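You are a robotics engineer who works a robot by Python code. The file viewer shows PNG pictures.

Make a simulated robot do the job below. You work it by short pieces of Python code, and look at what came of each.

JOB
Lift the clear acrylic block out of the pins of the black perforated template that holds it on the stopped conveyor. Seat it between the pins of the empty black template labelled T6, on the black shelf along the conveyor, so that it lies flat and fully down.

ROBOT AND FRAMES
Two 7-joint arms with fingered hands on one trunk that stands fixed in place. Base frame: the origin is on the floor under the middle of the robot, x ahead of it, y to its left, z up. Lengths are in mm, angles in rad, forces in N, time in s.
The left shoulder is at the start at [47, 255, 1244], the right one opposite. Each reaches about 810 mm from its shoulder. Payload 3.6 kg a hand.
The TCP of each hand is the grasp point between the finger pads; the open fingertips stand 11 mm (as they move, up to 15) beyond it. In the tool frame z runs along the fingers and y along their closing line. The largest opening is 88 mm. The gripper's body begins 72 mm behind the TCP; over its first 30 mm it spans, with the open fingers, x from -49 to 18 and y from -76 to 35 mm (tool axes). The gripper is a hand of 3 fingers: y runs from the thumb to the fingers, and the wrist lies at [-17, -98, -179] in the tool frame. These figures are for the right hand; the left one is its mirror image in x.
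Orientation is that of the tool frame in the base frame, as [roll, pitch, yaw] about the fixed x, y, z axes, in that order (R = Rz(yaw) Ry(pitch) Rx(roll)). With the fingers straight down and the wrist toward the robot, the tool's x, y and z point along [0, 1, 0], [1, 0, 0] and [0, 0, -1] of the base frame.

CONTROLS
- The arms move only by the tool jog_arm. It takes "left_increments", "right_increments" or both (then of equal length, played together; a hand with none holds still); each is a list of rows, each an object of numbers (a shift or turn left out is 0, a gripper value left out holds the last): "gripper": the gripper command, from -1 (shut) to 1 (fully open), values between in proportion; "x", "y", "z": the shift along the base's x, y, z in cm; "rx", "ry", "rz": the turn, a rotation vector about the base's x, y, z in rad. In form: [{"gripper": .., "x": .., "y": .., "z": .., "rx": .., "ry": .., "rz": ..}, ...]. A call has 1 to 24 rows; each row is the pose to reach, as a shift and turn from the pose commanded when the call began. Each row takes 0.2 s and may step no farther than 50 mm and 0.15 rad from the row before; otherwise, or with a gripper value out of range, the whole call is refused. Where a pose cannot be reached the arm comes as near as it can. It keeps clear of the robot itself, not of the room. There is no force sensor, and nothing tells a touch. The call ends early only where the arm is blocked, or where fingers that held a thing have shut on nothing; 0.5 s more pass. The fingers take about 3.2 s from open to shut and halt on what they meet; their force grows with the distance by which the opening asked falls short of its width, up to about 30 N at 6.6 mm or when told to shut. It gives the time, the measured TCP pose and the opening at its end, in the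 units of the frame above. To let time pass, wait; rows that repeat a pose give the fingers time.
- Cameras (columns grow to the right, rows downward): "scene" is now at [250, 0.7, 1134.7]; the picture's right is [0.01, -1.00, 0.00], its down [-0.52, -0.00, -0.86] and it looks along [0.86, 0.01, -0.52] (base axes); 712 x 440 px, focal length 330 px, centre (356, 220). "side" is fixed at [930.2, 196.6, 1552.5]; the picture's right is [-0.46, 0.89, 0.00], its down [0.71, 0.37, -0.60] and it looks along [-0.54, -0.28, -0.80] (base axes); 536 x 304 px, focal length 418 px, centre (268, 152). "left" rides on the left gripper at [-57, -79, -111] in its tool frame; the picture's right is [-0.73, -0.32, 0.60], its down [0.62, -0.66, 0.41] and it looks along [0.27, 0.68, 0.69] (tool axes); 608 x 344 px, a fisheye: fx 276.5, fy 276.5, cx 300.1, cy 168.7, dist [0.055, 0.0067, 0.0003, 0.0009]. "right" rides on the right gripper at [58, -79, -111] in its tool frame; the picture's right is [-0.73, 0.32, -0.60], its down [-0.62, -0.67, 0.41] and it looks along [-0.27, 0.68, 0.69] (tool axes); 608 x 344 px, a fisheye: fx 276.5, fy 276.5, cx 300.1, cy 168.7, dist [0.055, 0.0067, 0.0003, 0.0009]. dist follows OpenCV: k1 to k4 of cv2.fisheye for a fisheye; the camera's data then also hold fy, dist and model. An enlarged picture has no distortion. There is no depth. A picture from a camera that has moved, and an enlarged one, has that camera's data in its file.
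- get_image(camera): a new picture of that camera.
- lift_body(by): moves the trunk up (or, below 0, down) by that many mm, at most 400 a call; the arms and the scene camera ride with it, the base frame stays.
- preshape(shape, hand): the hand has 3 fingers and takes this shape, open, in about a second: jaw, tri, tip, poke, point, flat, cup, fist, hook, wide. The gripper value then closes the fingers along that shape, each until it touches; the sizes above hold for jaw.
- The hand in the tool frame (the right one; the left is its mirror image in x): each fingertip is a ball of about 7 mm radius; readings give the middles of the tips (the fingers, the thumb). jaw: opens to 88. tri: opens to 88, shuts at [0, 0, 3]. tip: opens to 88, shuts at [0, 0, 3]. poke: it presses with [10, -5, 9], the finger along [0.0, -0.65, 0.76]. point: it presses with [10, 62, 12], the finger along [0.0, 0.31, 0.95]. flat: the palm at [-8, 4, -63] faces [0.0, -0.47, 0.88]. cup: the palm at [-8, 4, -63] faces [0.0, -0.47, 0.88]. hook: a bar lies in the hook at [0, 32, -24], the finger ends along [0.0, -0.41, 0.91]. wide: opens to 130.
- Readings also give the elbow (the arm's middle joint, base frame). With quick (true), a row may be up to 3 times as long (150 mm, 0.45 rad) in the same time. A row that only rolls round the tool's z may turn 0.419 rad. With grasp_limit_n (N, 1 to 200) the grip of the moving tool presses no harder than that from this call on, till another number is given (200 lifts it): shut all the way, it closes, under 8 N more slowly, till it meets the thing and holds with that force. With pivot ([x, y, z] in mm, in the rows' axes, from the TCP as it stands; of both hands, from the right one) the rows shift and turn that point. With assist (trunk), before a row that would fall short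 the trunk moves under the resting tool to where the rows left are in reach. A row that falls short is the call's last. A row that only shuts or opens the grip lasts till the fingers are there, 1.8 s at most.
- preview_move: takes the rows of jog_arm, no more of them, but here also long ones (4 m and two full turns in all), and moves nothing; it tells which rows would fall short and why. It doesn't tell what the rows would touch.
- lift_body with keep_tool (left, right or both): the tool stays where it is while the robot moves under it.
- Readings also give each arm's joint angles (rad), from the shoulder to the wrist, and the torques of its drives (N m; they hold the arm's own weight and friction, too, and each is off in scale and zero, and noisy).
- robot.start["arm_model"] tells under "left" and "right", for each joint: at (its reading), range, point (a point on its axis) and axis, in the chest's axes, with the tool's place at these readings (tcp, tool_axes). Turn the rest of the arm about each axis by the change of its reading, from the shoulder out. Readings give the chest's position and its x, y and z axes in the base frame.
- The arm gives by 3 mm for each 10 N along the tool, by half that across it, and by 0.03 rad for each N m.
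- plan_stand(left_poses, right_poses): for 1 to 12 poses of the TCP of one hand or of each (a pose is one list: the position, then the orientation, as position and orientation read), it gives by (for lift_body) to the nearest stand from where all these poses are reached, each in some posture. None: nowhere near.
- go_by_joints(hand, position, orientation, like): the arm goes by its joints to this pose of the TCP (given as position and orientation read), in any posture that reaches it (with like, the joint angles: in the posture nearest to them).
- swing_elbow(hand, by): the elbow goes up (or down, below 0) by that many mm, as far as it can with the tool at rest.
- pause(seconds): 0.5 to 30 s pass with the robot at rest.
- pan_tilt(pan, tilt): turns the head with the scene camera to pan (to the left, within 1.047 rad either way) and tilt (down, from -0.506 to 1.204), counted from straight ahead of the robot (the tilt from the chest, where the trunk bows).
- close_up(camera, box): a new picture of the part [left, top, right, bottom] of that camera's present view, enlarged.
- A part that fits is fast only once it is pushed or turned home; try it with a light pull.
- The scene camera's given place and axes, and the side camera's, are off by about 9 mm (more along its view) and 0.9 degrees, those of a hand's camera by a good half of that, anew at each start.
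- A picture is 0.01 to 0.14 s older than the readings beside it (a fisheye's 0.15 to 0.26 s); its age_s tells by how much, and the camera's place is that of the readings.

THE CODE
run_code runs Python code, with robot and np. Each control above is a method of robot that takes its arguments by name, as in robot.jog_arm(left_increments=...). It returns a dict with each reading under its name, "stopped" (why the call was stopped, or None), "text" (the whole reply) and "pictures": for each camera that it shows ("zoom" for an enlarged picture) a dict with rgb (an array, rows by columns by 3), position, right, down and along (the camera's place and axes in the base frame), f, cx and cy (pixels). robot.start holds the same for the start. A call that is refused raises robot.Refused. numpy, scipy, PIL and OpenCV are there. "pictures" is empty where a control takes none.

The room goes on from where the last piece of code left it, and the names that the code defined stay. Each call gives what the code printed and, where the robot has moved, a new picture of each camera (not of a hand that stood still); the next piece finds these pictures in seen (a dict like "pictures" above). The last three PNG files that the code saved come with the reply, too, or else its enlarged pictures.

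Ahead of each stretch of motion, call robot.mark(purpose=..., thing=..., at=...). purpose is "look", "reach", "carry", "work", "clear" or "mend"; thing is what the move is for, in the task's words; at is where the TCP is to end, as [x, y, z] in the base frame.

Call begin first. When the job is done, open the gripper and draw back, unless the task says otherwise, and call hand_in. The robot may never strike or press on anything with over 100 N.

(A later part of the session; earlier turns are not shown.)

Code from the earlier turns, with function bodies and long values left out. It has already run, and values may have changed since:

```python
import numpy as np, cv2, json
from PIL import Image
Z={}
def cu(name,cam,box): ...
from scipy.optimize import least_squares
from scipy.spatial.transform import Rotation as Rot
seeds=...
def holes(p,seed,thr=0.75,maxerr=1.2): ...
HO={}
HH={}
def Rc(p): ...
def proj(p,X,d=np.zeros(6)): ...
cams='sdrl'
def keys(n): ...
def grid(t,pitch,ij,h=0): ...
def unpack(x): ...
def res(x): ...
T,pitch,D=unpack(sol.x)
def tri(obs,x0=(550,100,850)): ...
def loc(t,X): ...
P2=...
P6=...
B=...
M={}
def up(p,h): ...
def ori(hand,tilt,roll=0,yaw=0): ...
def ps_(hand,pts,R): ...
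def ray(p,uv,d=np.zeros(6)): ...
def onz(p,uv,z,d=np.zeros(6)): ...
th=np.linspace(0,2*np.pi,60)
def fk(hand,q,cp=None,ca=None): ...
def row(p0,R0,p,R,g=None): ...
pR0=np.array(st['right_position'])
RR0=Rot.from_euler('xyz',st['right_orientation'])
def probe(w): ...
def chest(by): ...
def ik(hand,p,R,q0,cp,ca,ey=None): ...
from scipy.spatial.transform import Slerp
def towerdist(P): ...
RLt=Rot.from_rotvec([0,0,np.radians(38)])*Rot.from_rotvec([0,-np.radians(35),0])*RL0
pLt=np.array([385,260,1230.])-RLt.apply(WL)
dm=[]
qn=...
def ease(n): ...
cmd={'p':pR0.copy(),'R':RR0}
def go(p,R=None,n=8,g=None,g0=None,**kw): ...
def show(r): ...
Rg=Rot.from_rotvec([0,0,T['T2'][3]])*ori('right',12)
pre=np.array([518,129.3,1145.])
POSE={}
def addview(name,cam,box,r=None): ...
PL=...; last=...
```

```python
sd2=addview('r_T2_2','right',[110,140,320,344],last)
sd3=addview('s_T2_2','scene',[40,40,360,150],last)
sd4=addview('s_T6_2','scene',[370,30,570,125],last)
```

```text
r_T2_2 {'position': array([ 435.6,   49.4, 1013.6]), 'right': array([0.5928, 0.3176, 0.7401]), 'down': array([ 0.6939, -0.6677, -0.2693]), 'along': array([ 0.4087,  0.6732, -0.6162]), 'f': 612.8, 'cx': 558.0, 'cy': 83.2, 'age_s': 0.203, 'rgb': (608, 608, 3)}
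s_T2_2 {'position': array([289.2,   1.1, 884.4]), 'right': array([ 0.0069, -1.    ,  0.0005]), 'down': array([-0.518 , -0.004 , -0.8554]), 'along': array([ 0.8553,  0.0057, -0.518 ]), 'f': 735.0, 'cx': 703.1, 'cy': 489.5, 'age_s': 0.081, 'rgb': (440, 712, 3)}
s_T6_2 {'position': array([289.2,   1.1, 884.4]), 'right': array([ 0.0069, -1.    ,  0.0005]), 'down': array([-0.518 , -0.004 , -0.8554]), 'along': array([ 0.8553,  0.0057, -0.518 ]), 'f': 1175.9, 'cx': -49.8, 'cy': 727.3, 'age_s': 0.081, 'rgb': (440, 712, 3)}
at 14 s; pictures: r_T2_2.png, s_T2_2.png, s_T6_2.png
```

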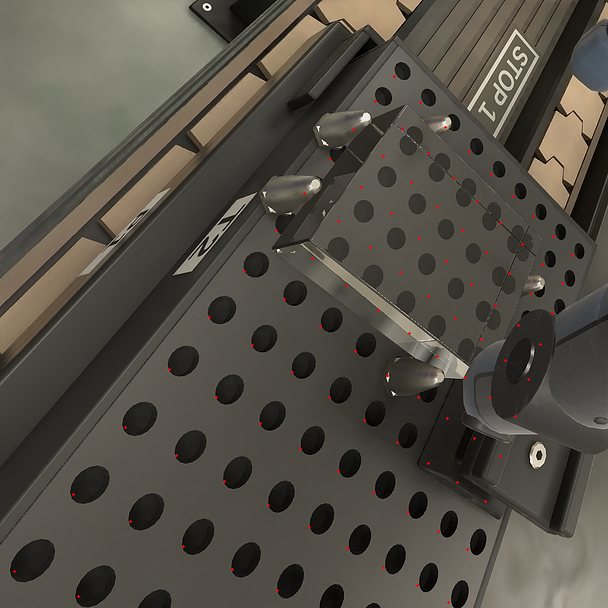

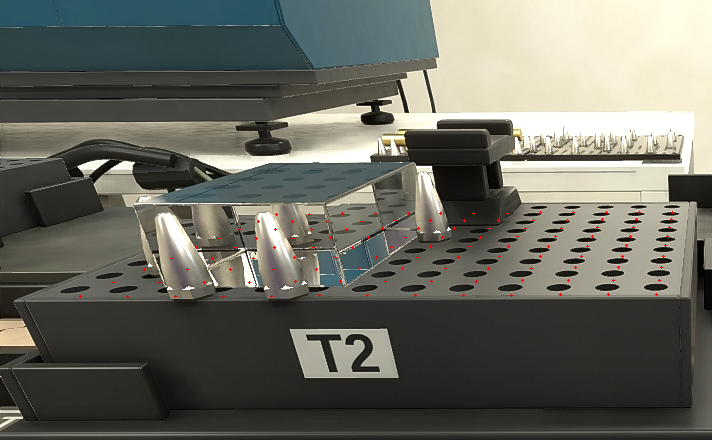

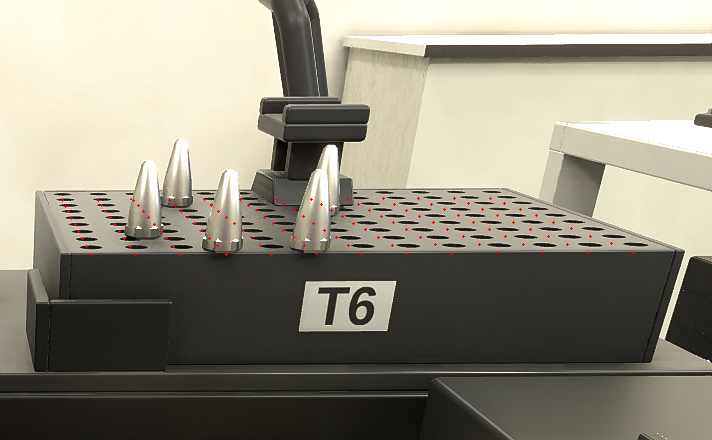

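```python
seeds['r_T2_1']=[((0,0),(428,83)),((0,12),(137,386)),((8,0),(569,188)),((8,12),(373,484))]
seeds['r_T2_2']=[((0,0),(402,70)),((0,11),(32,560)),((8,0),(579,251)),((8,9),(478,541))]
seeds['s_T2_2']=[((0,0),(74,289)),((0,12),(656,287)),((8,12),(672,206)),((4,9),(550,238)),((2,0),(138,263))]
seeds['s_T6_2']=[((0,0),(88,247)),((0,12),(633,244)),((8,0),(63,194)),((8,12),(495,191))]
for n in ('r_T2_1','r_T2_2','s_T2_2','s_T6_2'):
    print(n,(proj(Z[n],grid(T[n[2:4]],pitch,[s[0] for s in seeds[n]]),D[n[0]])-np.array([s[1] for s in seeds[n]])).round().tolist())
    try:
        HO[n],HH[n],e=holes(Z[n],seeds[n]);print(n,len(HO[n]),e)
    except Exception as ex: print(n,'fail',ex)
def grp(n): return n[0]+(n.split('_')[2] if n.count('_')>1 else '0')
def bundle(sp=.4,sr=.0015):
    global T,pitch,D,DV
    G=sorted({grp(n) for n in HO if n[0]!='d'})
    def un(x):
        T,pitch,D=unpack(x);return T,pitch,D,{g:x[34+6*k:40+6*k] for k,g in enumerate(G)}
    KS={n:keys(n) for n in HO};UV={n:np.array([HO[n][k] for k in KS[n]]) for n in HO}
    def res(x):
        T,pitch,D,E=un(x);r=[]
        for n in HO:
            d=D[n[0]]+E.get(grp(n),0)
            r.append(((proj(Z[n],grid(T[n[2:4]],pitch,KS[n]),d)-UV[n])/0.25).ravel())
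        for c in cams:
            f=1 if c in 'sd' else .55
            r.append(D[c][:3]/(np.array([4.5,4.5,7])*f));r.append(D[c][3:]/(0.009*f))
        for g in G: r.append(E[g][:3]/sp);r.append(E[g][3:]/sr)
        return np.concatenate(r)
    x0=np.r_[T['T2'],T['T6'],pitch,np.concatenate([D[c] for c in cams]),np.zeros(6*len(G))]
    sol=least_squares(res,x0,x_scale='jac')
    T,pitch,D,E=un(sol.x);DV={g:D[g[0]]+E[g] for g in G}
    print(T,pitch,np.sqrt((sol.fun**2).mean()))
    for k in D:print(k,D[k])
    for k in E:print(k,E[k])
    print('sd',np.sqrt(np.diag(np.linalg.inv(sol.jac.T@sol.jac)))[:28])
bundle()
```

```text
r_T2_1 [[-6.0, 3.0], [-8.0, 4.0], [-5.0, 2.0], [-7.0, 3.0]]
r_T2_1 81 0.03860550862859392
r_T2_2 [[-8.0, 6.0], [-18.0, 11.0], [-7.0, 4.0], [-30.0, 61.0]]
r_T2_2 43 0.05719687672434827
s_T2_2 [[6.0, 7.0], [0.0, 7.0], [-0.0, 6.0], [-2.0, 8.0], [6.0, 6.0]]
s_T2_2 56 0.1411703071848773
s_T6_2 [[2.0, 7.0], [-0.0, 8.0], [-1.0, 6.0], [-5.0, 7.0]]
s_T6_2 77 0.12939760306147863
{'T2': array([488.0922, 179.1713, 833.6306,  -0.0003]), 'T6': array([656.5106, -33.4933, 829.6322,  -0.0003])} [13.5933 13.2682] 0.32700858122078935
s [-4.8004 -7.0842 -4.7575 -0.0115 -0.001   0.0066]
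d [-1.8205  0.0769  1.1812  0.003  -0.002   0.0006]
r [-5.9583  3.7857  2.7739  0.0066  0.0008 -0.0032]
l [-2.296  -2.1282 -5.9067 -0.0052 -0.0011  0.0002]
l0 [-0.06   -0.0556 -0.0638 -0.0005 -0.0001  0.    ]
r0 [ 0.6289 -0.2701 -0.799   0.001   0.001  -0.0014]
r1 [-0.8558  0.3448  1.4523 -0.0002 -0.0008  0.    ]
r2 [ 0.0713  0.0242 -0.6234 -0.0002 -0.0002  0.0011]
s0 [ 0.0072 -0.3435 -0.3851 -0.     -0.0001  0.0001]
s2 [-0.0451  0.2875  0.3696 -0.0003  0.0001  0.0001]
sd [0.7788 0.6861 1.9248 0.0026 0.6591 0.9008 1.927  0.0026 0.0212 0.0204 0.562  1.5322 1.2231 0.0011 0.0024 0.0017 1.7091 1.5167 1.7038 0.0006 0.0016
 0.0021 1.2147 0.7253 1.4051 0.0019 0.0012 0.0018]
at 14 s; pictures: none, as the robot has not moved
```

```python
seeds['r_T2_2'][3]=((8,8),(478,541))
HO['r_T2_2'],HH['r_T2_2'],e=holes(Z['r_T2_2'],seeds['r_T2_2']);print(len(HO['r_T2_2']),e)
bundle(sp=.6)
def tips(r):
    return Rot.from_euler('xyz',r['right_orientation']).apply(np.array(r['right_fingertips']))+np.array(r['right_position'])
def sphere_outline(p,X,rad,d):
    c=p['position']+Rc(p)@d[:3];v=X-c;L=np.linalg.norm(v);v=v/L
    a=np.cross(v,[0,0,1.]);a/=np.linalg.norm(a);b=np.cross(v,a)
    return proj(p,X+rad*(np.outer(np.cos(th),a)+np.outer(np.sin(th),b)),d)
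def ovtips(name,r,d,scale=1):
    p=Z[name];im=cv2.resize(p['rgb'],None,fx=scale,fy=scale,interpolation=cv2.INTER_CUBIC)
    for X in tips(r):
        P=(sphere_outline(p,X,7,d)+.5)*scale-.5
        cv2.polylines(im,[(P*16).astype(np.int32)],True,(255,255,0),1,cv2.LINE_AA,4)
    Image.fromarray(im).save(name+'.png')
print(tips(last))
cu('d_hand2','side',[305,160,395,215]);POSE['d_hand2']=last
cu('r_tips2','right',[240,130,380,325]);POSE['r_tips2']=last
ovtips('d_hand1',POSE['d_hand1'],D['d'],2);ovtips('d_hand2',last,D['d'],2);ovtips('r_tips2',last,D['r'],2)
```

```text
43 0.05483201068633169
{'T2': array([488.2915, 179.1873, 833.5649,  -0.001 ]), 'T6': array([656.5994, -33.6281, 829.5652,  -0.001 ])} [13.5954 13.2705] 0.3100637344547307
s [-4.9093 -7.0519 -4.6901 -0.0115 -0.0005  0.0069]
d [-2.1937  0.1158  1.0547  0.003  -0.0016  0.0011]
r [-5.8957  3.7552  2.8127  0.0061  0.0011 -0.0029]
l [-2.3416 -2.1288 -5.6843 -0.0048 -0.0008  0.0006]
l0 [-0.1376 -0.1251 -0.1381 -0.0004 -0.0001  0.0001]
r0 [ 0.5916 -0.2464 -0.8571  0.001   0.001  -0.0013]
r1 [-0.9665  0.3162  1.5237 -0.0004 -0.0007 -0.0002]
r2 [ 0.0284  0.1508 -0.5984 -0.     -0.0002  0.0012]
s0 [-0.0286 -0.4024 -0.4134 -0.     -0.0001  0.0001]
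s2 [-0.0587  0.2771  0.379  -0.0003  0.0001  0.0001]
sd [0.8875 0.8539 2.0148 0.0026 0.8972 0.968  2.0187 0.0026 0.0299 0.029  0.7514 1.5998 1.3121 0.0011 0.0024 0.0017 1.7494 1.6192 2.0108 0.0006 0.0016
 0.0021 1.2492 0.8019 1.4663 0.002  0.0013 0.0019]
[[507.312  173.4076 911.8472]
 [527.5837 172.5543 916.0303]
 [516.9682  85.4915 916.7635]]
d_hand2 {'position': array([ 930.2,  196.6, 1552.5]), 'right': array([-0.4585,  0.8887,  0.    ]), 'down': array([ 0.7089,  0.3657, -0.6031]), 'along': array([-0.536 , -0.2765, -0.7976]), 'f': 2308.3, 'cx': -185.2, 'cy': -44.2, 'age_s': 0.093, 'rgb': (304, 536, 3)}
r_tips2 {'position': array([ 435.6,   49.4, 1013.6]), 'right': array([0.5928, 0.3176, 0.7401]), 'down': array([ 0.6939, -0.6677, -0.2693]), 'along': array([ 0.4087,  0.6732, -0.6162]), 'f': 778.1, 'cx': 271.3, 'cy': 112.1, 'age_s': 0.203, 'rgb': (608, 608, 3)}
at 14 s; pictures: d_hand1.png, d_hand2.png, r_tips2.png
```

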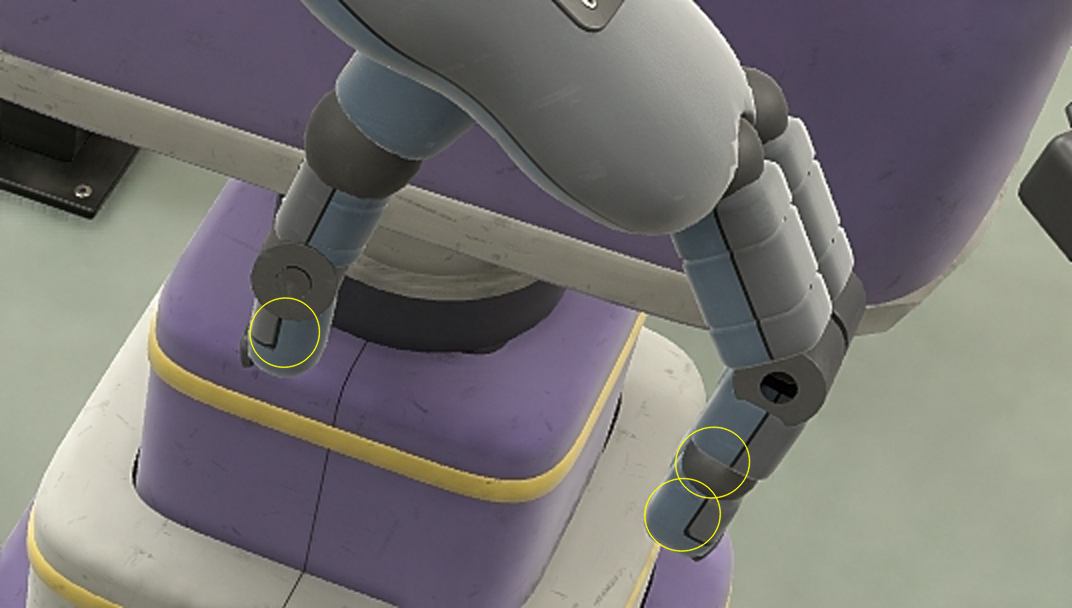

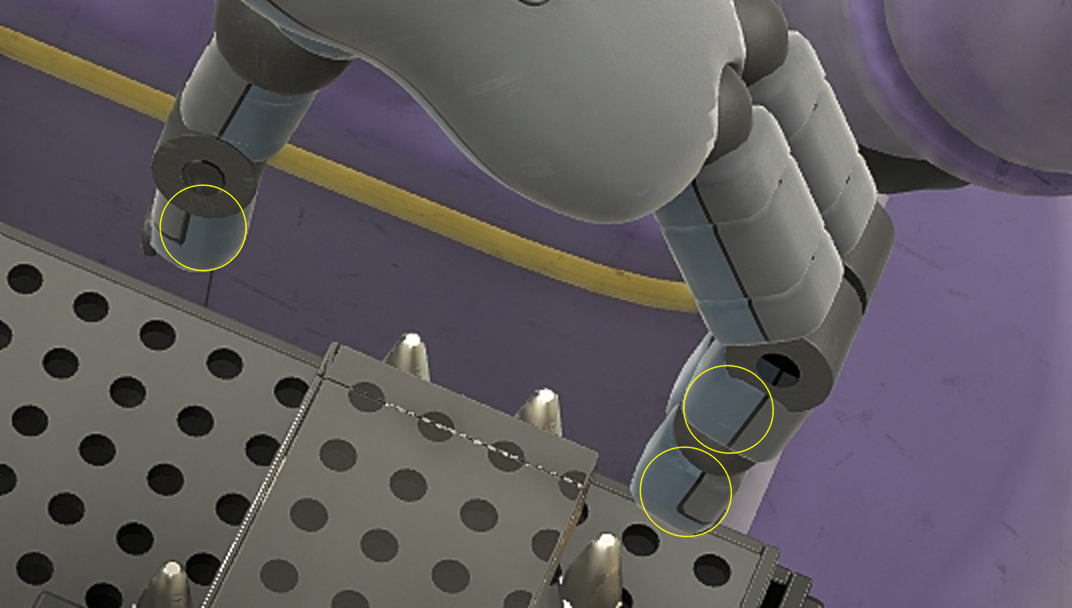

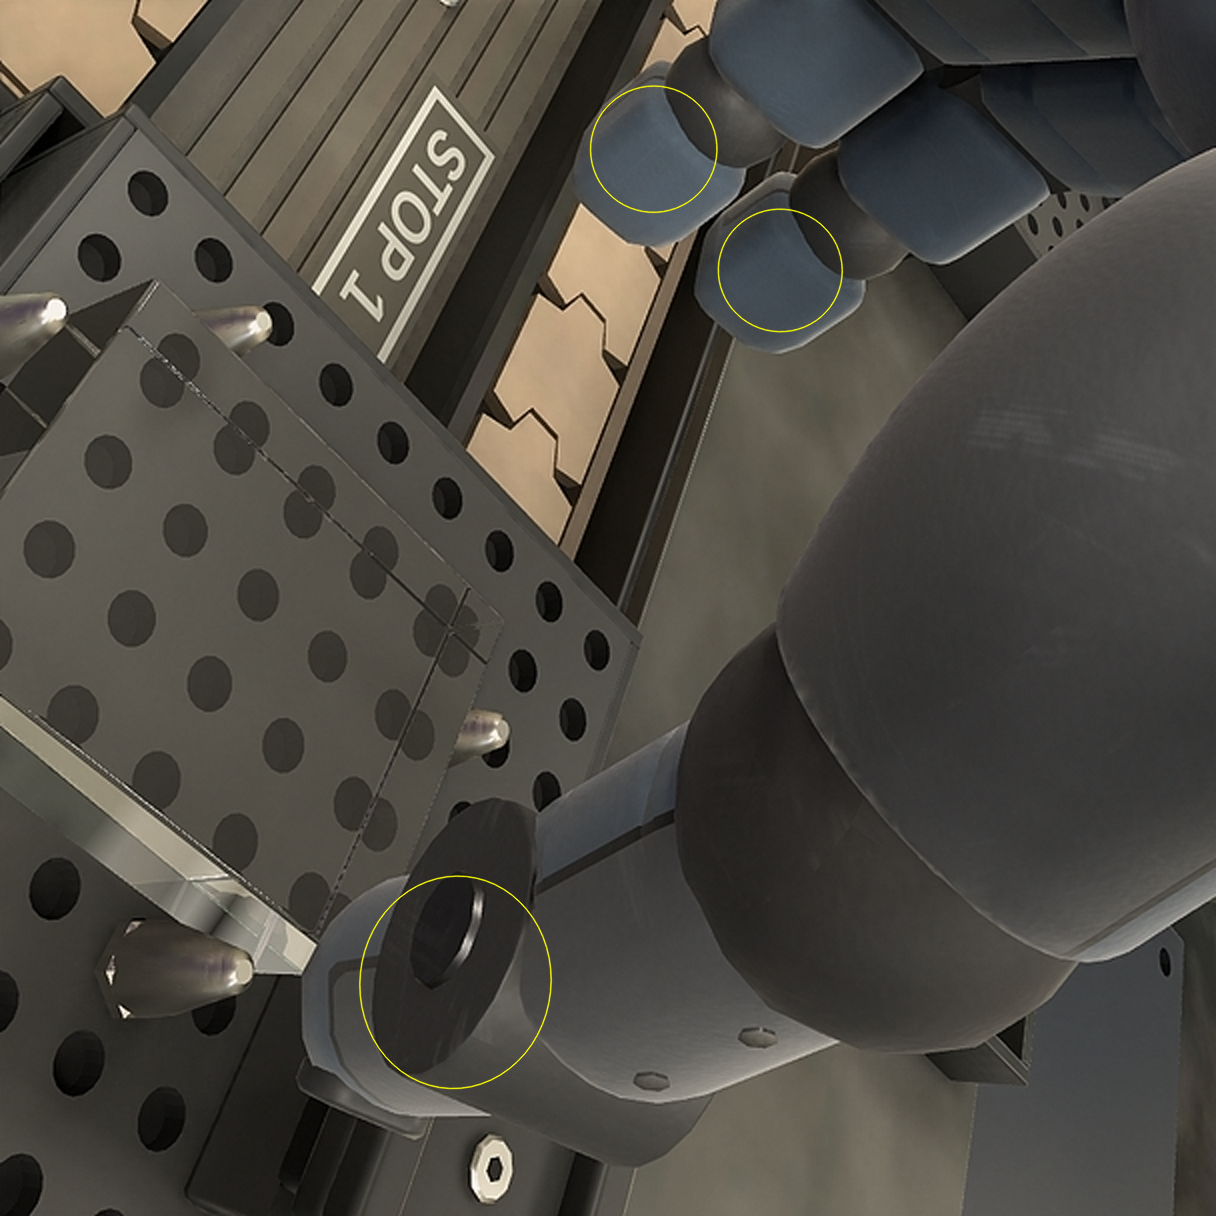

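```python
def dv(n): return DV.get(grp(n),D[n[0]])
def tri(obs,x0=(550,100,850)):
    def rr(X): return np.concatenate([proj(Z[n],X,dv(n))[0]-np.array(uv) for n,uv in obs])
    s=least_squares(rr,np.array(x0,float));return s.x,np.abs(s.fun).max()
L={}
for nm,dd,t in [('P2',P2,'T2'),('P6',P6,'T6'),('B',B,'T2')]:
    for k,o in dd.items():
        X,e=tri(o);M[nm,k]=X;L[nm,k]=loc(T[t],X);print(nm,k,X.round(2),loc(T[t],X).round(2),round(e,2))
def rect(name,O,U,V,ur,vr,s=12,d=None,step=5):
    p=Z[name];d=dv(name) if d is None else d
    u=np.arange(ur[0],ur[1],1/s);v=np.arange(vr[1],vr[0],-1/s)
    UU,VV=np.meshgrid(u,v)
    X=np.array(O)+UU.reshape(-1,1)*np.array(U)+VV.reshape(-1,1)*np.array(V)
    P=proj(p,X,d).reshape(*UU.shape,2).astype(np.float32)
    im=cv2.remap(p['rgb'],P[...,0],P[...,1],cv2.INTER_CUBIC)
    for a in range(int(np.ceil(ur[0]/step))*step,int(ur[1]),step):
        for b in range(int(np.ceil(vr[0]/step))*step,int(vr[1]),step):
            cv2.circle(im,(int(round((a-ur[0])*s)),int(round((vr[1]-b)*s))),2 if a==0 or b==0 else 1,(255,0,0),-1)
    return im
cu('s_pin_2','scene',[400,60,475,110])
X=M['P6','nearL'].copy();X[2]=T['T6'][2];c=Z['s_pin_2']['position'];v=X-c;v[2]=0;v/=np.linalg.norm(v)
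Image.fromarray(rect('s_pin_2',X,[v[1],-v[0],0],[0,0,1],(-12,12),(-4,26),s=20)).save('s_pin_2.png')
Rn=Rot.from_euler('xyz',last['right_orientation']).as_matrix();tp=tips(last)
a=rect('r_tips2',(tp[0]+tp[1])/2,-Rn[:,0],-Rn[:,2],(-26,26),(-16,30),d=DV['r2'])
b=rect('r_tips2',tp[2],-Rn[:,0],Rn[:,1],(-26,26),(-23,23),d=DV['r2'])
Image.fromarray(np.hstack([a,b])).save('fing.png')
cu('s_hand_2','scene',[60,0,300,30])
```

```text
P2 nearL [481.73 142.22 854.76] [ -6.53 -36.97  21.2 ] 1.38
P2 nearR [481.56 116.97 854.93] [ -6.67 -62.22  21.36] 1.01
P2 left [504.14 161.65 854.64] [ 15.86 -17.52  21.08] 0.53
P2 right [543.28  97.5  854.84] [ 55.07 -81.63  21.28] 0.59
P2 far [565.79 141.96 854.63] [ 77.54 -37.15  21.07] 0.74
P6 nearL [649.68 -70.55 850.72] [ -6.89 -36.93  21.16] 0.69
P6 nearR [649.74 -95.67 850.53] [ -6.8  -62.05  20.96] 0.51
P6 left [672.16 -51.03 850.72] [ 15.58 -17.39  21.15] 0.39
P6 right [ 711.67 -115.32  850.51] [ 55.15 -81.64  20.94] 0.67
P6 far [733.75 -70.6  850.94] [ 77.19 -36.9   21.37] 1.2
B nl [489.06 154.57 854.89] [  0.79 -24.62  21.32] 1.15
B nr [489.06 104.81 855.03] [  0.84 -74.38  21.46] 1.41
B fl [558.08 154.63 855.49] [ 69.82 -24.49  21.93] 2.28
B fr [558.62 104.86 855.03] [ 70.4  -74.26  21.46] 4.42
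B nlb [489.04 154.56 833.33] [  0.77 -24.62  -0.24] 0.57
B nrb [489.09 104.75 833.1 ] [  0.87 -74.44  -0.47] 0.87
s_pin_2 {'position': array([289.2,   1.1, 884.4]), 'right': array([ 0.0069, -1.    ,  0.0005]), 'down': array([-0.518 , -0.004 , -0.8554]), 'along': array([ 0.8553,  0.0057, -0.518 ]), 'f': 2906.8, 'cx': -361.2, 'cy': 1408.0, 'age_s': 0.081, 'rgb': (440, 712, 3)}
s_hand_2 {'position': array([289.2,   1.1, 884.4]), 'right': array([ 0.0069, -1.    ,  0.0005]), 'down': array([-0.518 , -0.004 , -0.8554]), 'along': array([ 0.8553,  0.0057, -0.518 ]), 'f': 979.9, 'cx': 878.1, 'cy': 652.7, 'age_s': 0.081, 'rgb': (440, 712, 3)}
at 14 s; pictures: s_pin_2.png, fing.png, s_hand_2.png
```

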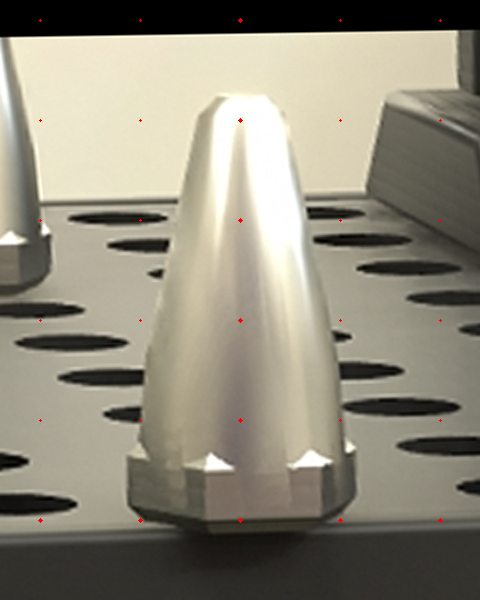

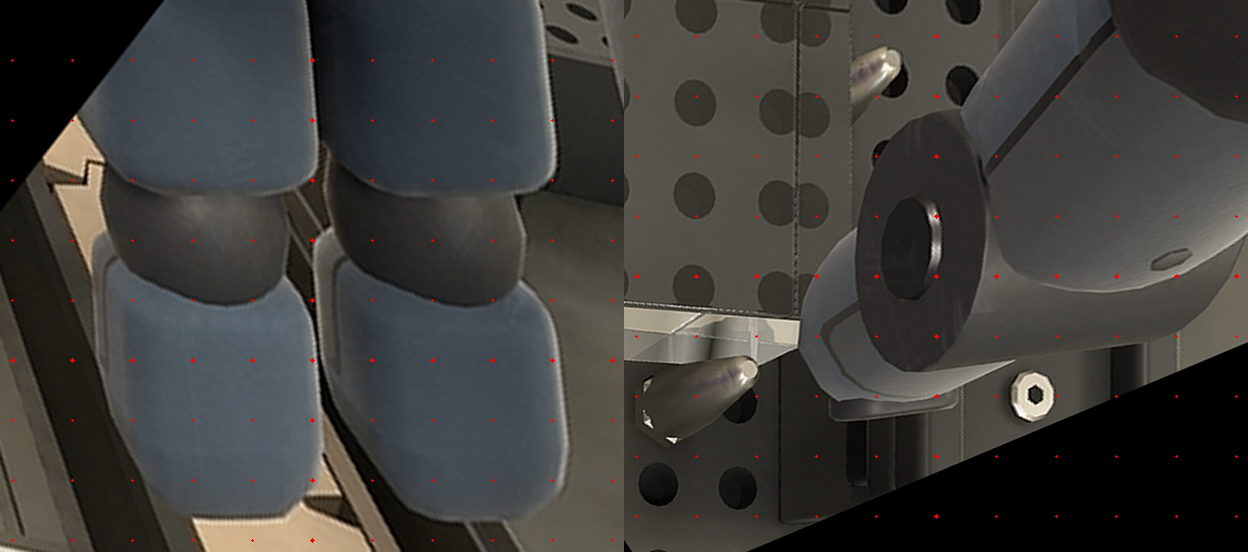

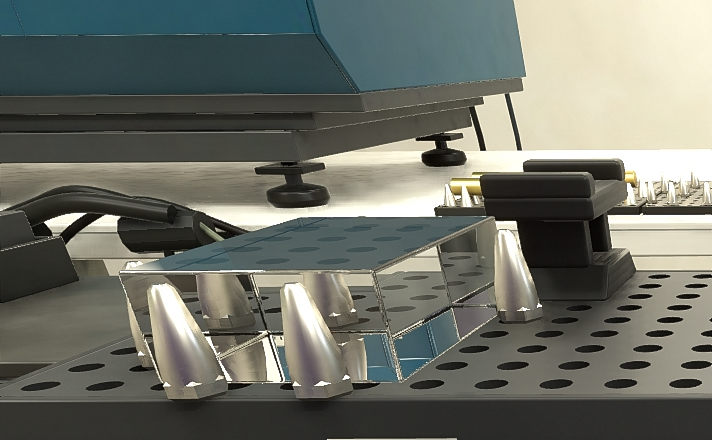

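```python
def meas(r): return np.array(r['right_position']),Rot.from_euler('xyz',r['right_orientation'])
def run(poses,gs=None,**kw):
    p0,R0=meas(last)
    rows=[row(p0,R0,p,R,None if gs is None else gs[k]) for k,(p,R) in enumerate(poses)]
    t=robot.preview_move(right_increments=rows)['text']
    assert 'every row is in reach' in t,t
    return robot.jog_arm(right_increments=rows,**kw)
Rg=ori('right',7,roll=2.3,yaw=np.degrees(T['T2'][3]))
pg=np.array([528.3,129.7,847.2])-Rg.apply([0,-0.3,4.1]);print(pg)
p0,R0=meas(last)
shift=T['T6'][:3]-T['T2'][:3]
t=robot.preview_move(right_increments=[row(p0,R0,p,Rg) for p in (pg,pg+[0,0,55],pg+shift+[8,0,60],pg+shift+[8,0,0])])['text'];print(t)
assert 'every row is in reach' in t
sl=Slerp([0,1],Rot.concatenate([R0,Rg]));n=9;poses=[]
sxy=np.r_[ease(6),1,1,1]
for s,u in zip(ease(n),sxy):
    p=p0+(pg-p0)*np.array([u,u,s]);poses.append((p,sl(min(u,1))))
robot.mark(purpose='reach',thing='clear acrylic block',at=[float(v) for v in pg])
last=run(poses);show(last);print(tips(last))
addview('r_T2_3','right',[170,90,400,344],last)
cu('d_hand_3','side',[300,178,385,240]);cu('s_hand_3','scene',[60,30,280,145])
```

```text
[527.7994 129.8357 851.2781]
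every row is in reach
right fingertips at the last pose, as now bent (base frame): [[695.0, -40.0, 842.0], [715.0, -40.0, 844.0], [705.0, -127.0, 842.0]]
None
clock: 16.3
right_position: [526.9, 128.6, 849.6]
right_orientation: [3.095, 0.12, 3.138]
right_gripper_width: 70.1
right_fingertips: [[10.4, 43.8, 4.4], [-10.3, 43.0, 4.6], [-0.3, -44.1, 2.0]]
right_joint angles: [1.491, -0.007, -1.059, 1.485, 1.211, -1.319, -0.305]
right_joint torques: [14.69, -1.44, 5.76, 2.36, 0.14, 0.38, 0.12]
right_elbow: [422.2, -229.3, 916.7]
left_position: [538.8, 357.4, 909.4]
left_elbow: [275.3, 163.6, 752.1]
chest position: [109.6, 0.4, 1014.6]
chest axes: [[0.9611, -0.0001, -0.2761], [0.0, 1.0, -0.0003], [0.2761, 0.0003, 0.9611]]
[[517.0147 172.5932 846.0167]
 [537.5913 171.7295 848.2594]
 [527.525   84.6385 845.6132]]
r_T2_3 {'position': array([457.8,  43.2, 950.5]), 'right': array([0.6586, 0.2882, 0.695 ]), 'down': array([ 0.6688, -0.6475, -0.3653]), 'along': array([ 0.3448,  0.7055, -0.6192]), 'f': 563.5, 'cx': 344.9, 'cy': 175.1, 'age_s': 0.215, 'rgb': (608, 608, 3)}
d_hand_3 {'position': array([ 930.2,  196.6, 1552.5]), 'right': array([-0.4585,  0.8887,  0.    ]), 'down': array([ 0.7089,  0.3657, -0.6031]), 'along': array([-0.536 , -0.2765, -0.7976]), 'f': 2047.7, 'cx': -97.3, 'cy': -127.5, 'age_s': 0.106, 'rgb': (304, 536, 3)}
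s_hand_3 {'position': array([289.6,   1. , 884.5]), 'right': array([ 0.0069, -1.    ,  0.0003]), 'down': array([-0.5184, -0.0039, -0.8551]), 'along': array([ 0.8551,  0.0058, -0.5184]), 'f': 1069.0, 'cx': 958.0, 'cy': 648.8, 'age_s': 0.094, 'rgb': (440, 712, 3)}
at 16 s; pictures: scene, right, side, r_T2_3.png, d_hand_3.png, s_hand_3.png
```

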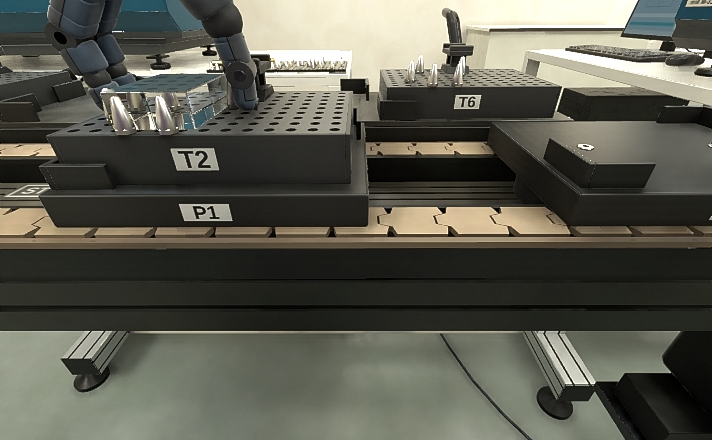

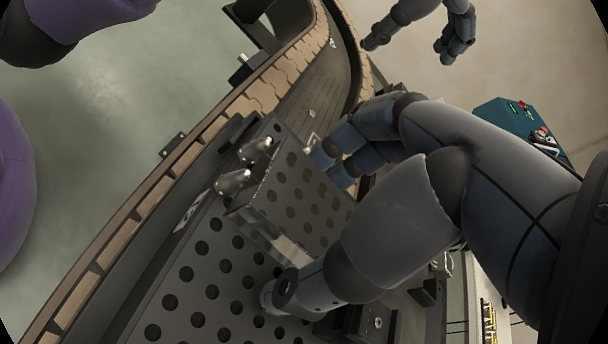

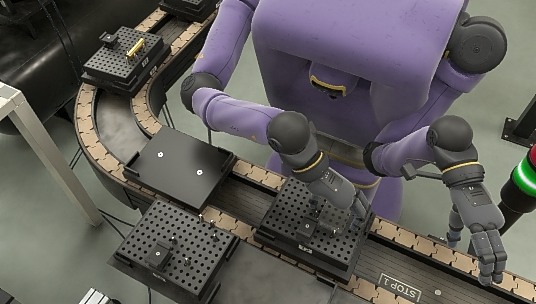

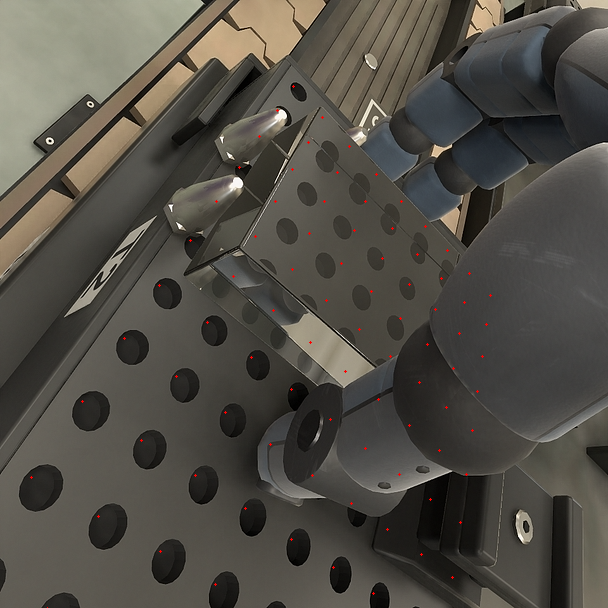

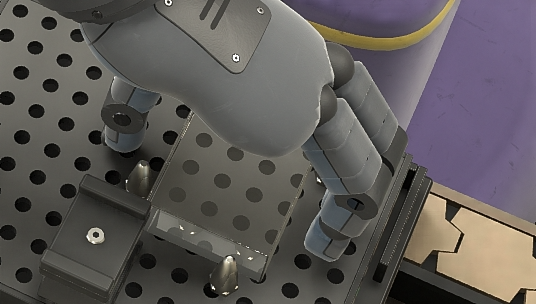

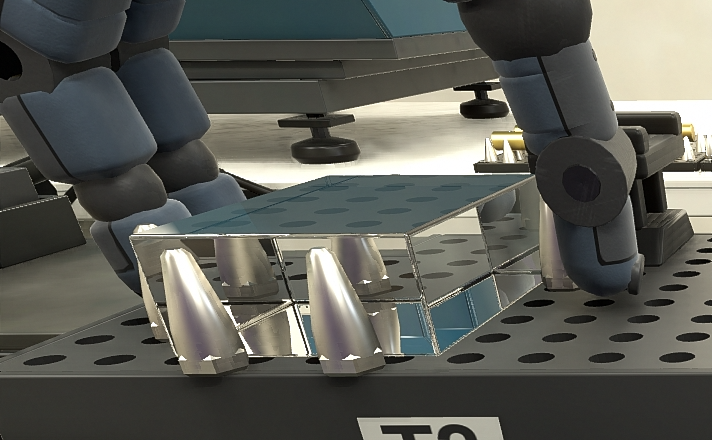

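```python
def fitview(n,seed=None):
    p=Z[n];t=T[n[2:4]]
    if seed is None:
        ks=[(0,0),(0,8),(5,0),(5,8)];seed=list(zip(ks,[tuple(u) for u in proj(p,grid(t,pitch,ks),D[n[0]])]))
    HO[n],HH[n],e=holes(p,seed);ks=keys(n)
    s=least_squares(lambda d:(proj(p,grid(t,pitch,ks),d)-np.array([HO[n][k] for k in ks])).ravel(),D[n[0]],x_scale='jac')
    DV[grp(n)]=s.x;print(n,len(ks),e,np.sqrt((s.fun**2).mean()),'world shift',Rc(p)@(s.x-D[n[0]])[:3],'rot',Rc(p)@(s.x-D[n[0]])[3:])
fitview('r_T2_3',[((0,0),(298,91)),((0,9),(42,486)),((0,6),(167,293)),((5,8),(340,573)),((2,9),(168,561))])
for g,n in (('r0','r_T6'),('r1','r_T2_1'),('r2','r_T2_2')): print(g,Rc(Z[n])@(DV[g]-D['r'])[:3],Rc(Z[n])@(DV[g]-D['r'])[3:])
DV['s3']=DV['s2']
print('pin check',proj(Z['s_hand_3'],np.array([M['P2','nearL'],M['P2','nearR'],M['B','nl'],M['B','nr']]),DV['s3']))
kn,e=tri([('s_hand_3',(580,183)),('r_T2_3',(309,429))]);print('knuckle near face',kn,e)
print('far face',onz(Z['d_hand_3'],(121,120),kn[2]+2.5,D['d']))
tp=tips(last);z0=T['T2'][2]
a=rect('s_hand_3',[tp[2][0],tp[2][1],z0],[0,-1,0],[0,0,1],(-25,20),(-5,45))
b=rect('s_hand_3',[tp[0][0],tp[0][1],z0],[0,-1,0],[0,0,1],(-20,25),(-5,45))
Image.fromarray(np.hstack([b,a])).save('fing.png')
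ovtips('d_hand_3',last,D['d'],2);ovtips('s_hand_3',last,DV['s3'],2)
```

```text
r_T2_3 12 0.0608821491476381 0.06228603299214712 world shift [-2.5544  0.8539 -0.399 ] rot [-0.0024 -0.0023 -0.0001]
r0 [-0.224  -0.0501  1.0453] [-0.0012 -0.001   0.0011]
r1 [ 0.263   0.5072 -1.7405] [-0.0008  0.0002 -0.    ]
r2 [-0.123  -0.4945  0.3491] [ 0.0003  0.0009 -0.0007]
pin check [[171.4959 246.6725]
 [316.8043 245.0813]
 [128.0533 237.7016]
 [406.4703 235.334 ]]
knuckle near face [516.0242  81.7941 859.582 ] 2.8894300345048123
far face [533.6255  83.3686 862.082 ]
at 16 s; pictures: fing.png, d_hand_3.png, s_hand_3.png
```

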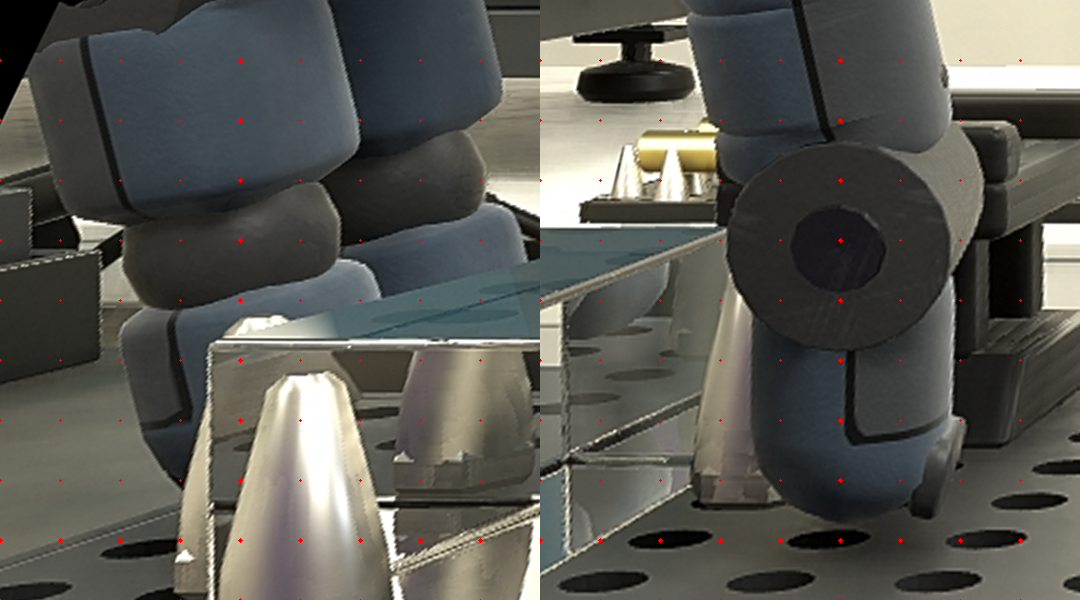

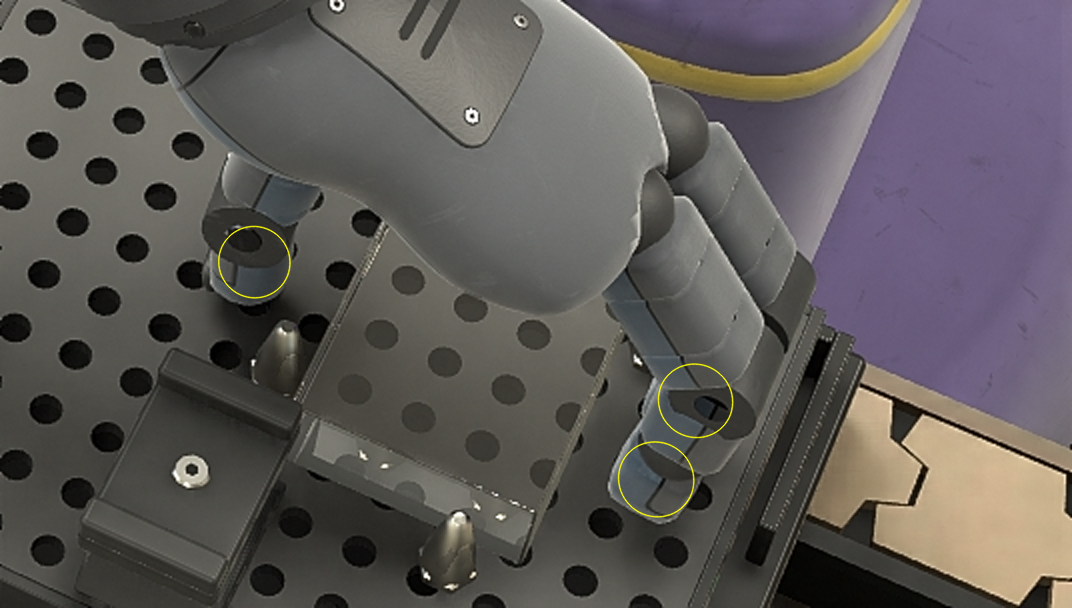

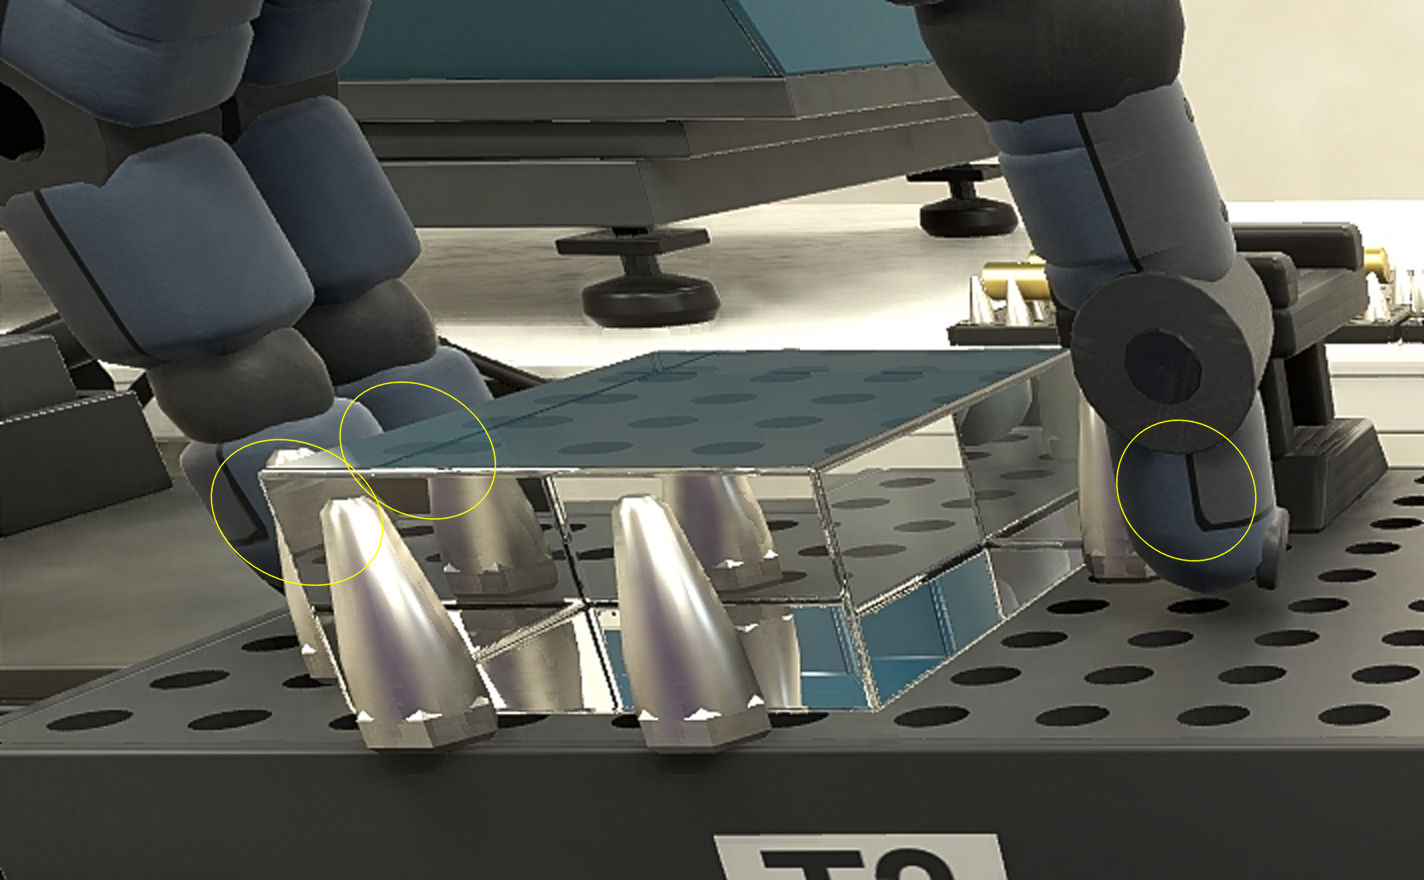

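```python
robot.mark(purpose='reach',thing='clear acrylic block',at=[529.4,129.4,852.1])
a=dict(x=.25,y=.08,z=.25)
last=robot.jog_arm(right_increments=[dict(a,gripper=.55),dict(a,gripper=-1)],grasp_limit_n=15);show(last);print(tips(last))
addview('r_T2_4','right',[150,110,380,344],last)
cu('d_hand_4','side',[300,178,385,240]);cu('s_hand_4','scene',[60,30,280,145])
```

```text
None
clock: 18.6
right_position: [530.8, 129.5, 851.5]
right_orientation: [3.095, 0.12, 3.138]
right_gripper_width: 44.2
right_fingertips: [[10.2, 30.1, 4.5], [-10.5, 29.8, 4.8], [0.4, -29.8, 3.1]]
right_joint angles: [1.497, -0.017, -1.054, 1.463, 1.215, -1.319, -0.316]
right_joint torques: [15.21, -2.22, 5.45, 1.85, 0.18, 0.47, 0.06]
right_elbow: [422.4, -222.1, 917.0]
left_position: [538.8, 357.4, 909.3]
left_elbow: [275.3, 163.6, 752.1]
chest position: [109.5, 0.4, 1014.6]
chest axes: [[0.9611, -0.0001, -0.2761], [0.0, 1.0, -0.0004], [0.2761, 0.0003, 0.9611]]
[[521.1525 159.8118 847.208 ]
 [541.74   159.4521 849.3746]
 [530.8333  99.8764 846.9998]]
r_T2_4 {'position': array([460.9,  46.5, 952.7]), 'right': array([0.6584, 0.2871, 0.6958]), 'down': array([ 0.6686, -0.6477, -0.3654]), 'along': array([ 0.3457,  0.7058, -0.6184]), 'f': 594.8, 'cx': 405.1, 'cy': 139.3, 'age_s': 0.194, 'rgb': (608, 608, 3)}
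d_hand_4 {'position': array([ 930.2,  196.6, 1552.5]), 'right': array([-0.4585,  0.8887,  0.    ]), 'down': array([ 0.7089,  0.3657, -0.6031]), 'along': array([-0.536 , -0.2765, -0.7976]), 'f': 2047.7, 'cx': -97.3, 'cy': -127.5, 'age_s': 0.085, 'rgb': (304, 536, 3)}
s_hand_4 {'position': array([289.5,   1. , 884.5]), 'right': array([ 0.0069, -1.    ,  0.0003]), 'down': array([-0.5184, -0.0039, -0.8552]), 'along': array([ 0.8551,  0.0057, -0.5184]), 'f': 1069.0, 'cx': 958.0, 'cy': 648.8, 'age_s': 0.106, 'rgb': (440, 712, 3)}
at 19 s; pictures: scene, right, side, r_T2_4.png, d_hand_4.png, s_hand_4.png
```

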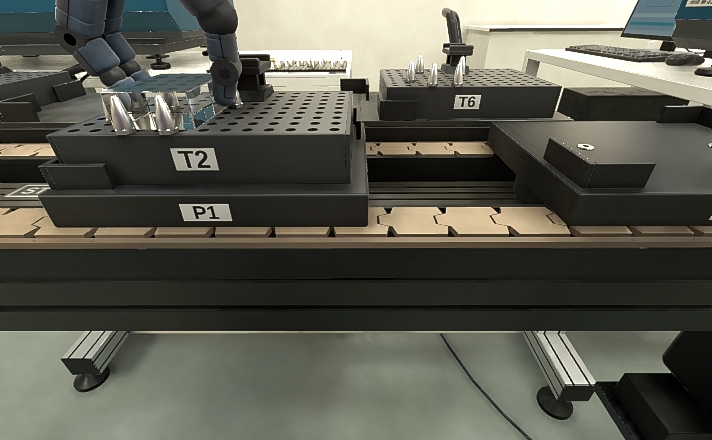

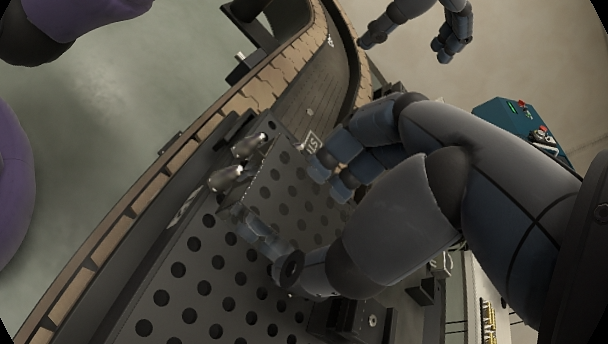

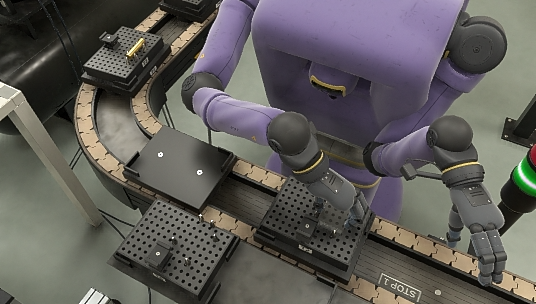

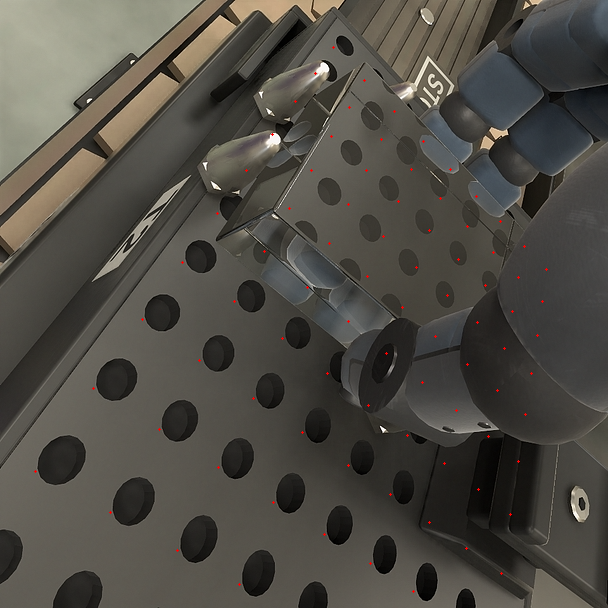

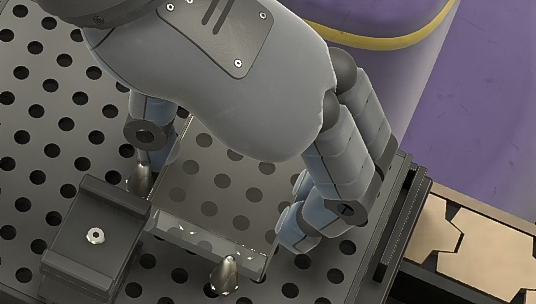

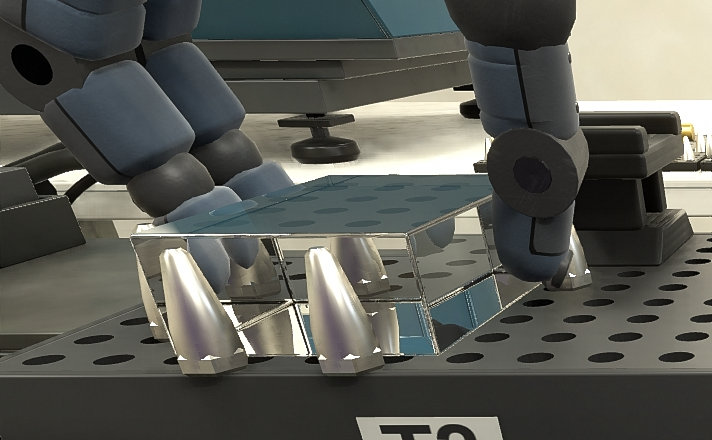

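```python
fitview('r_T2_4',[((0,0),(344,45)),((0,9),(61,460)),((0,6),(201,256)),((5,8),(384,554)),((2,9),(198,538))])
grasp=last
robot.mark(purpose='carry',thing='clear acrylic block',at=[530.8,129.5,906.5])
last=robot.jog_arm(right_increments=[dict(z=5.5*float(s)) for s in ease(8)]);show(last)
addview('r_T2_5','right',[150,110,380,344],last)
cu('d_hand_5','side',[305,165,390,227]);cu('s_hand_5','scene',[60,0,280,115])
```

```text
r_T2_4 16 0.0689450681084896 0.0741702086586037 world shift [-2.3309 -2.3759 -1.2731] rot [-0.0024 -0.0024  0.0006]
None
clock: 20.5
right_position: [532.2, 131.6, 907.6]
right_orientation: [3.095, 0.12, 3.138]
right_gripper_width: 44.2
right_fingertips: [[10.2, 30.1, 4.5], [-10.5, 29.8, 4.8], [0.4, -29.8, 3.1]]
right_joint angles: [1.642, -0.024, -1.052, 1.431, 1.325, -1.347, -0.276]
right_joint torques: [15.9, -1.52, 6.36, 1.32, 0.18, 0.46, 0.12]
right_elbow: [432.2, -222.3, 962.2]
left_position: [538.9, 357.4, 909.1]
left_elbow: [275.3, 163.6, 752.1]
chest position: [109.7, 0.4, 1014.4]
chest axes: [[0.961, -0.0001, -0.2764], [0.0, 1.0, -0.0004], [0.2764, 0.0004, 0.961]]
r_T2_5 {'position': array([ 461.2,   46.5, 1007.1]), 'right': array([0.6581, 0.289 , 0.6952]), 'down': array([ 0.6688, -0.6485, -0.3635]), 'along': array([ 0.3458,  0.7042, -0.6201]), 'f': 594.8, 'cx': 405.1, 'cy': 139.3, 'age_s': 0.191, 'rgb': (608, 608, 3)}
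d_hand_5 {'position': array([ 930.2,  196.6, 1552.5]), 'right': array([-0.4585,  0.8887,  0.    ]), 'down': array([ 0.7089,  0.3657, -0.6031]), 'along': array([-0.536 , -0.2765, -0.7976]), 'f': 2047.7, 'cx': -121.8, 'cy': -63.7, 'age_s': 0.081, 'rgb': (304, 536, 3)}
s_hand_5 {'position': array([289.7,   1. , 884.3]), 'right': array([ 0.0069, -1.    ,  0.0004]), 'down': array([-0.5185, -0.0039, -0.8551]), 'along': array([ 0.8551,  0.0057, -0.5185]), 'f': 1069.0, 'cx': 958.0, 'cy': 712.0, 'age_s': 0.102, 'rgb': (440, 712, 3)}
at 21 s; pictures: scene, right, side, r_T2_5.png, d_hand_5.png, s_hand_5.png
```

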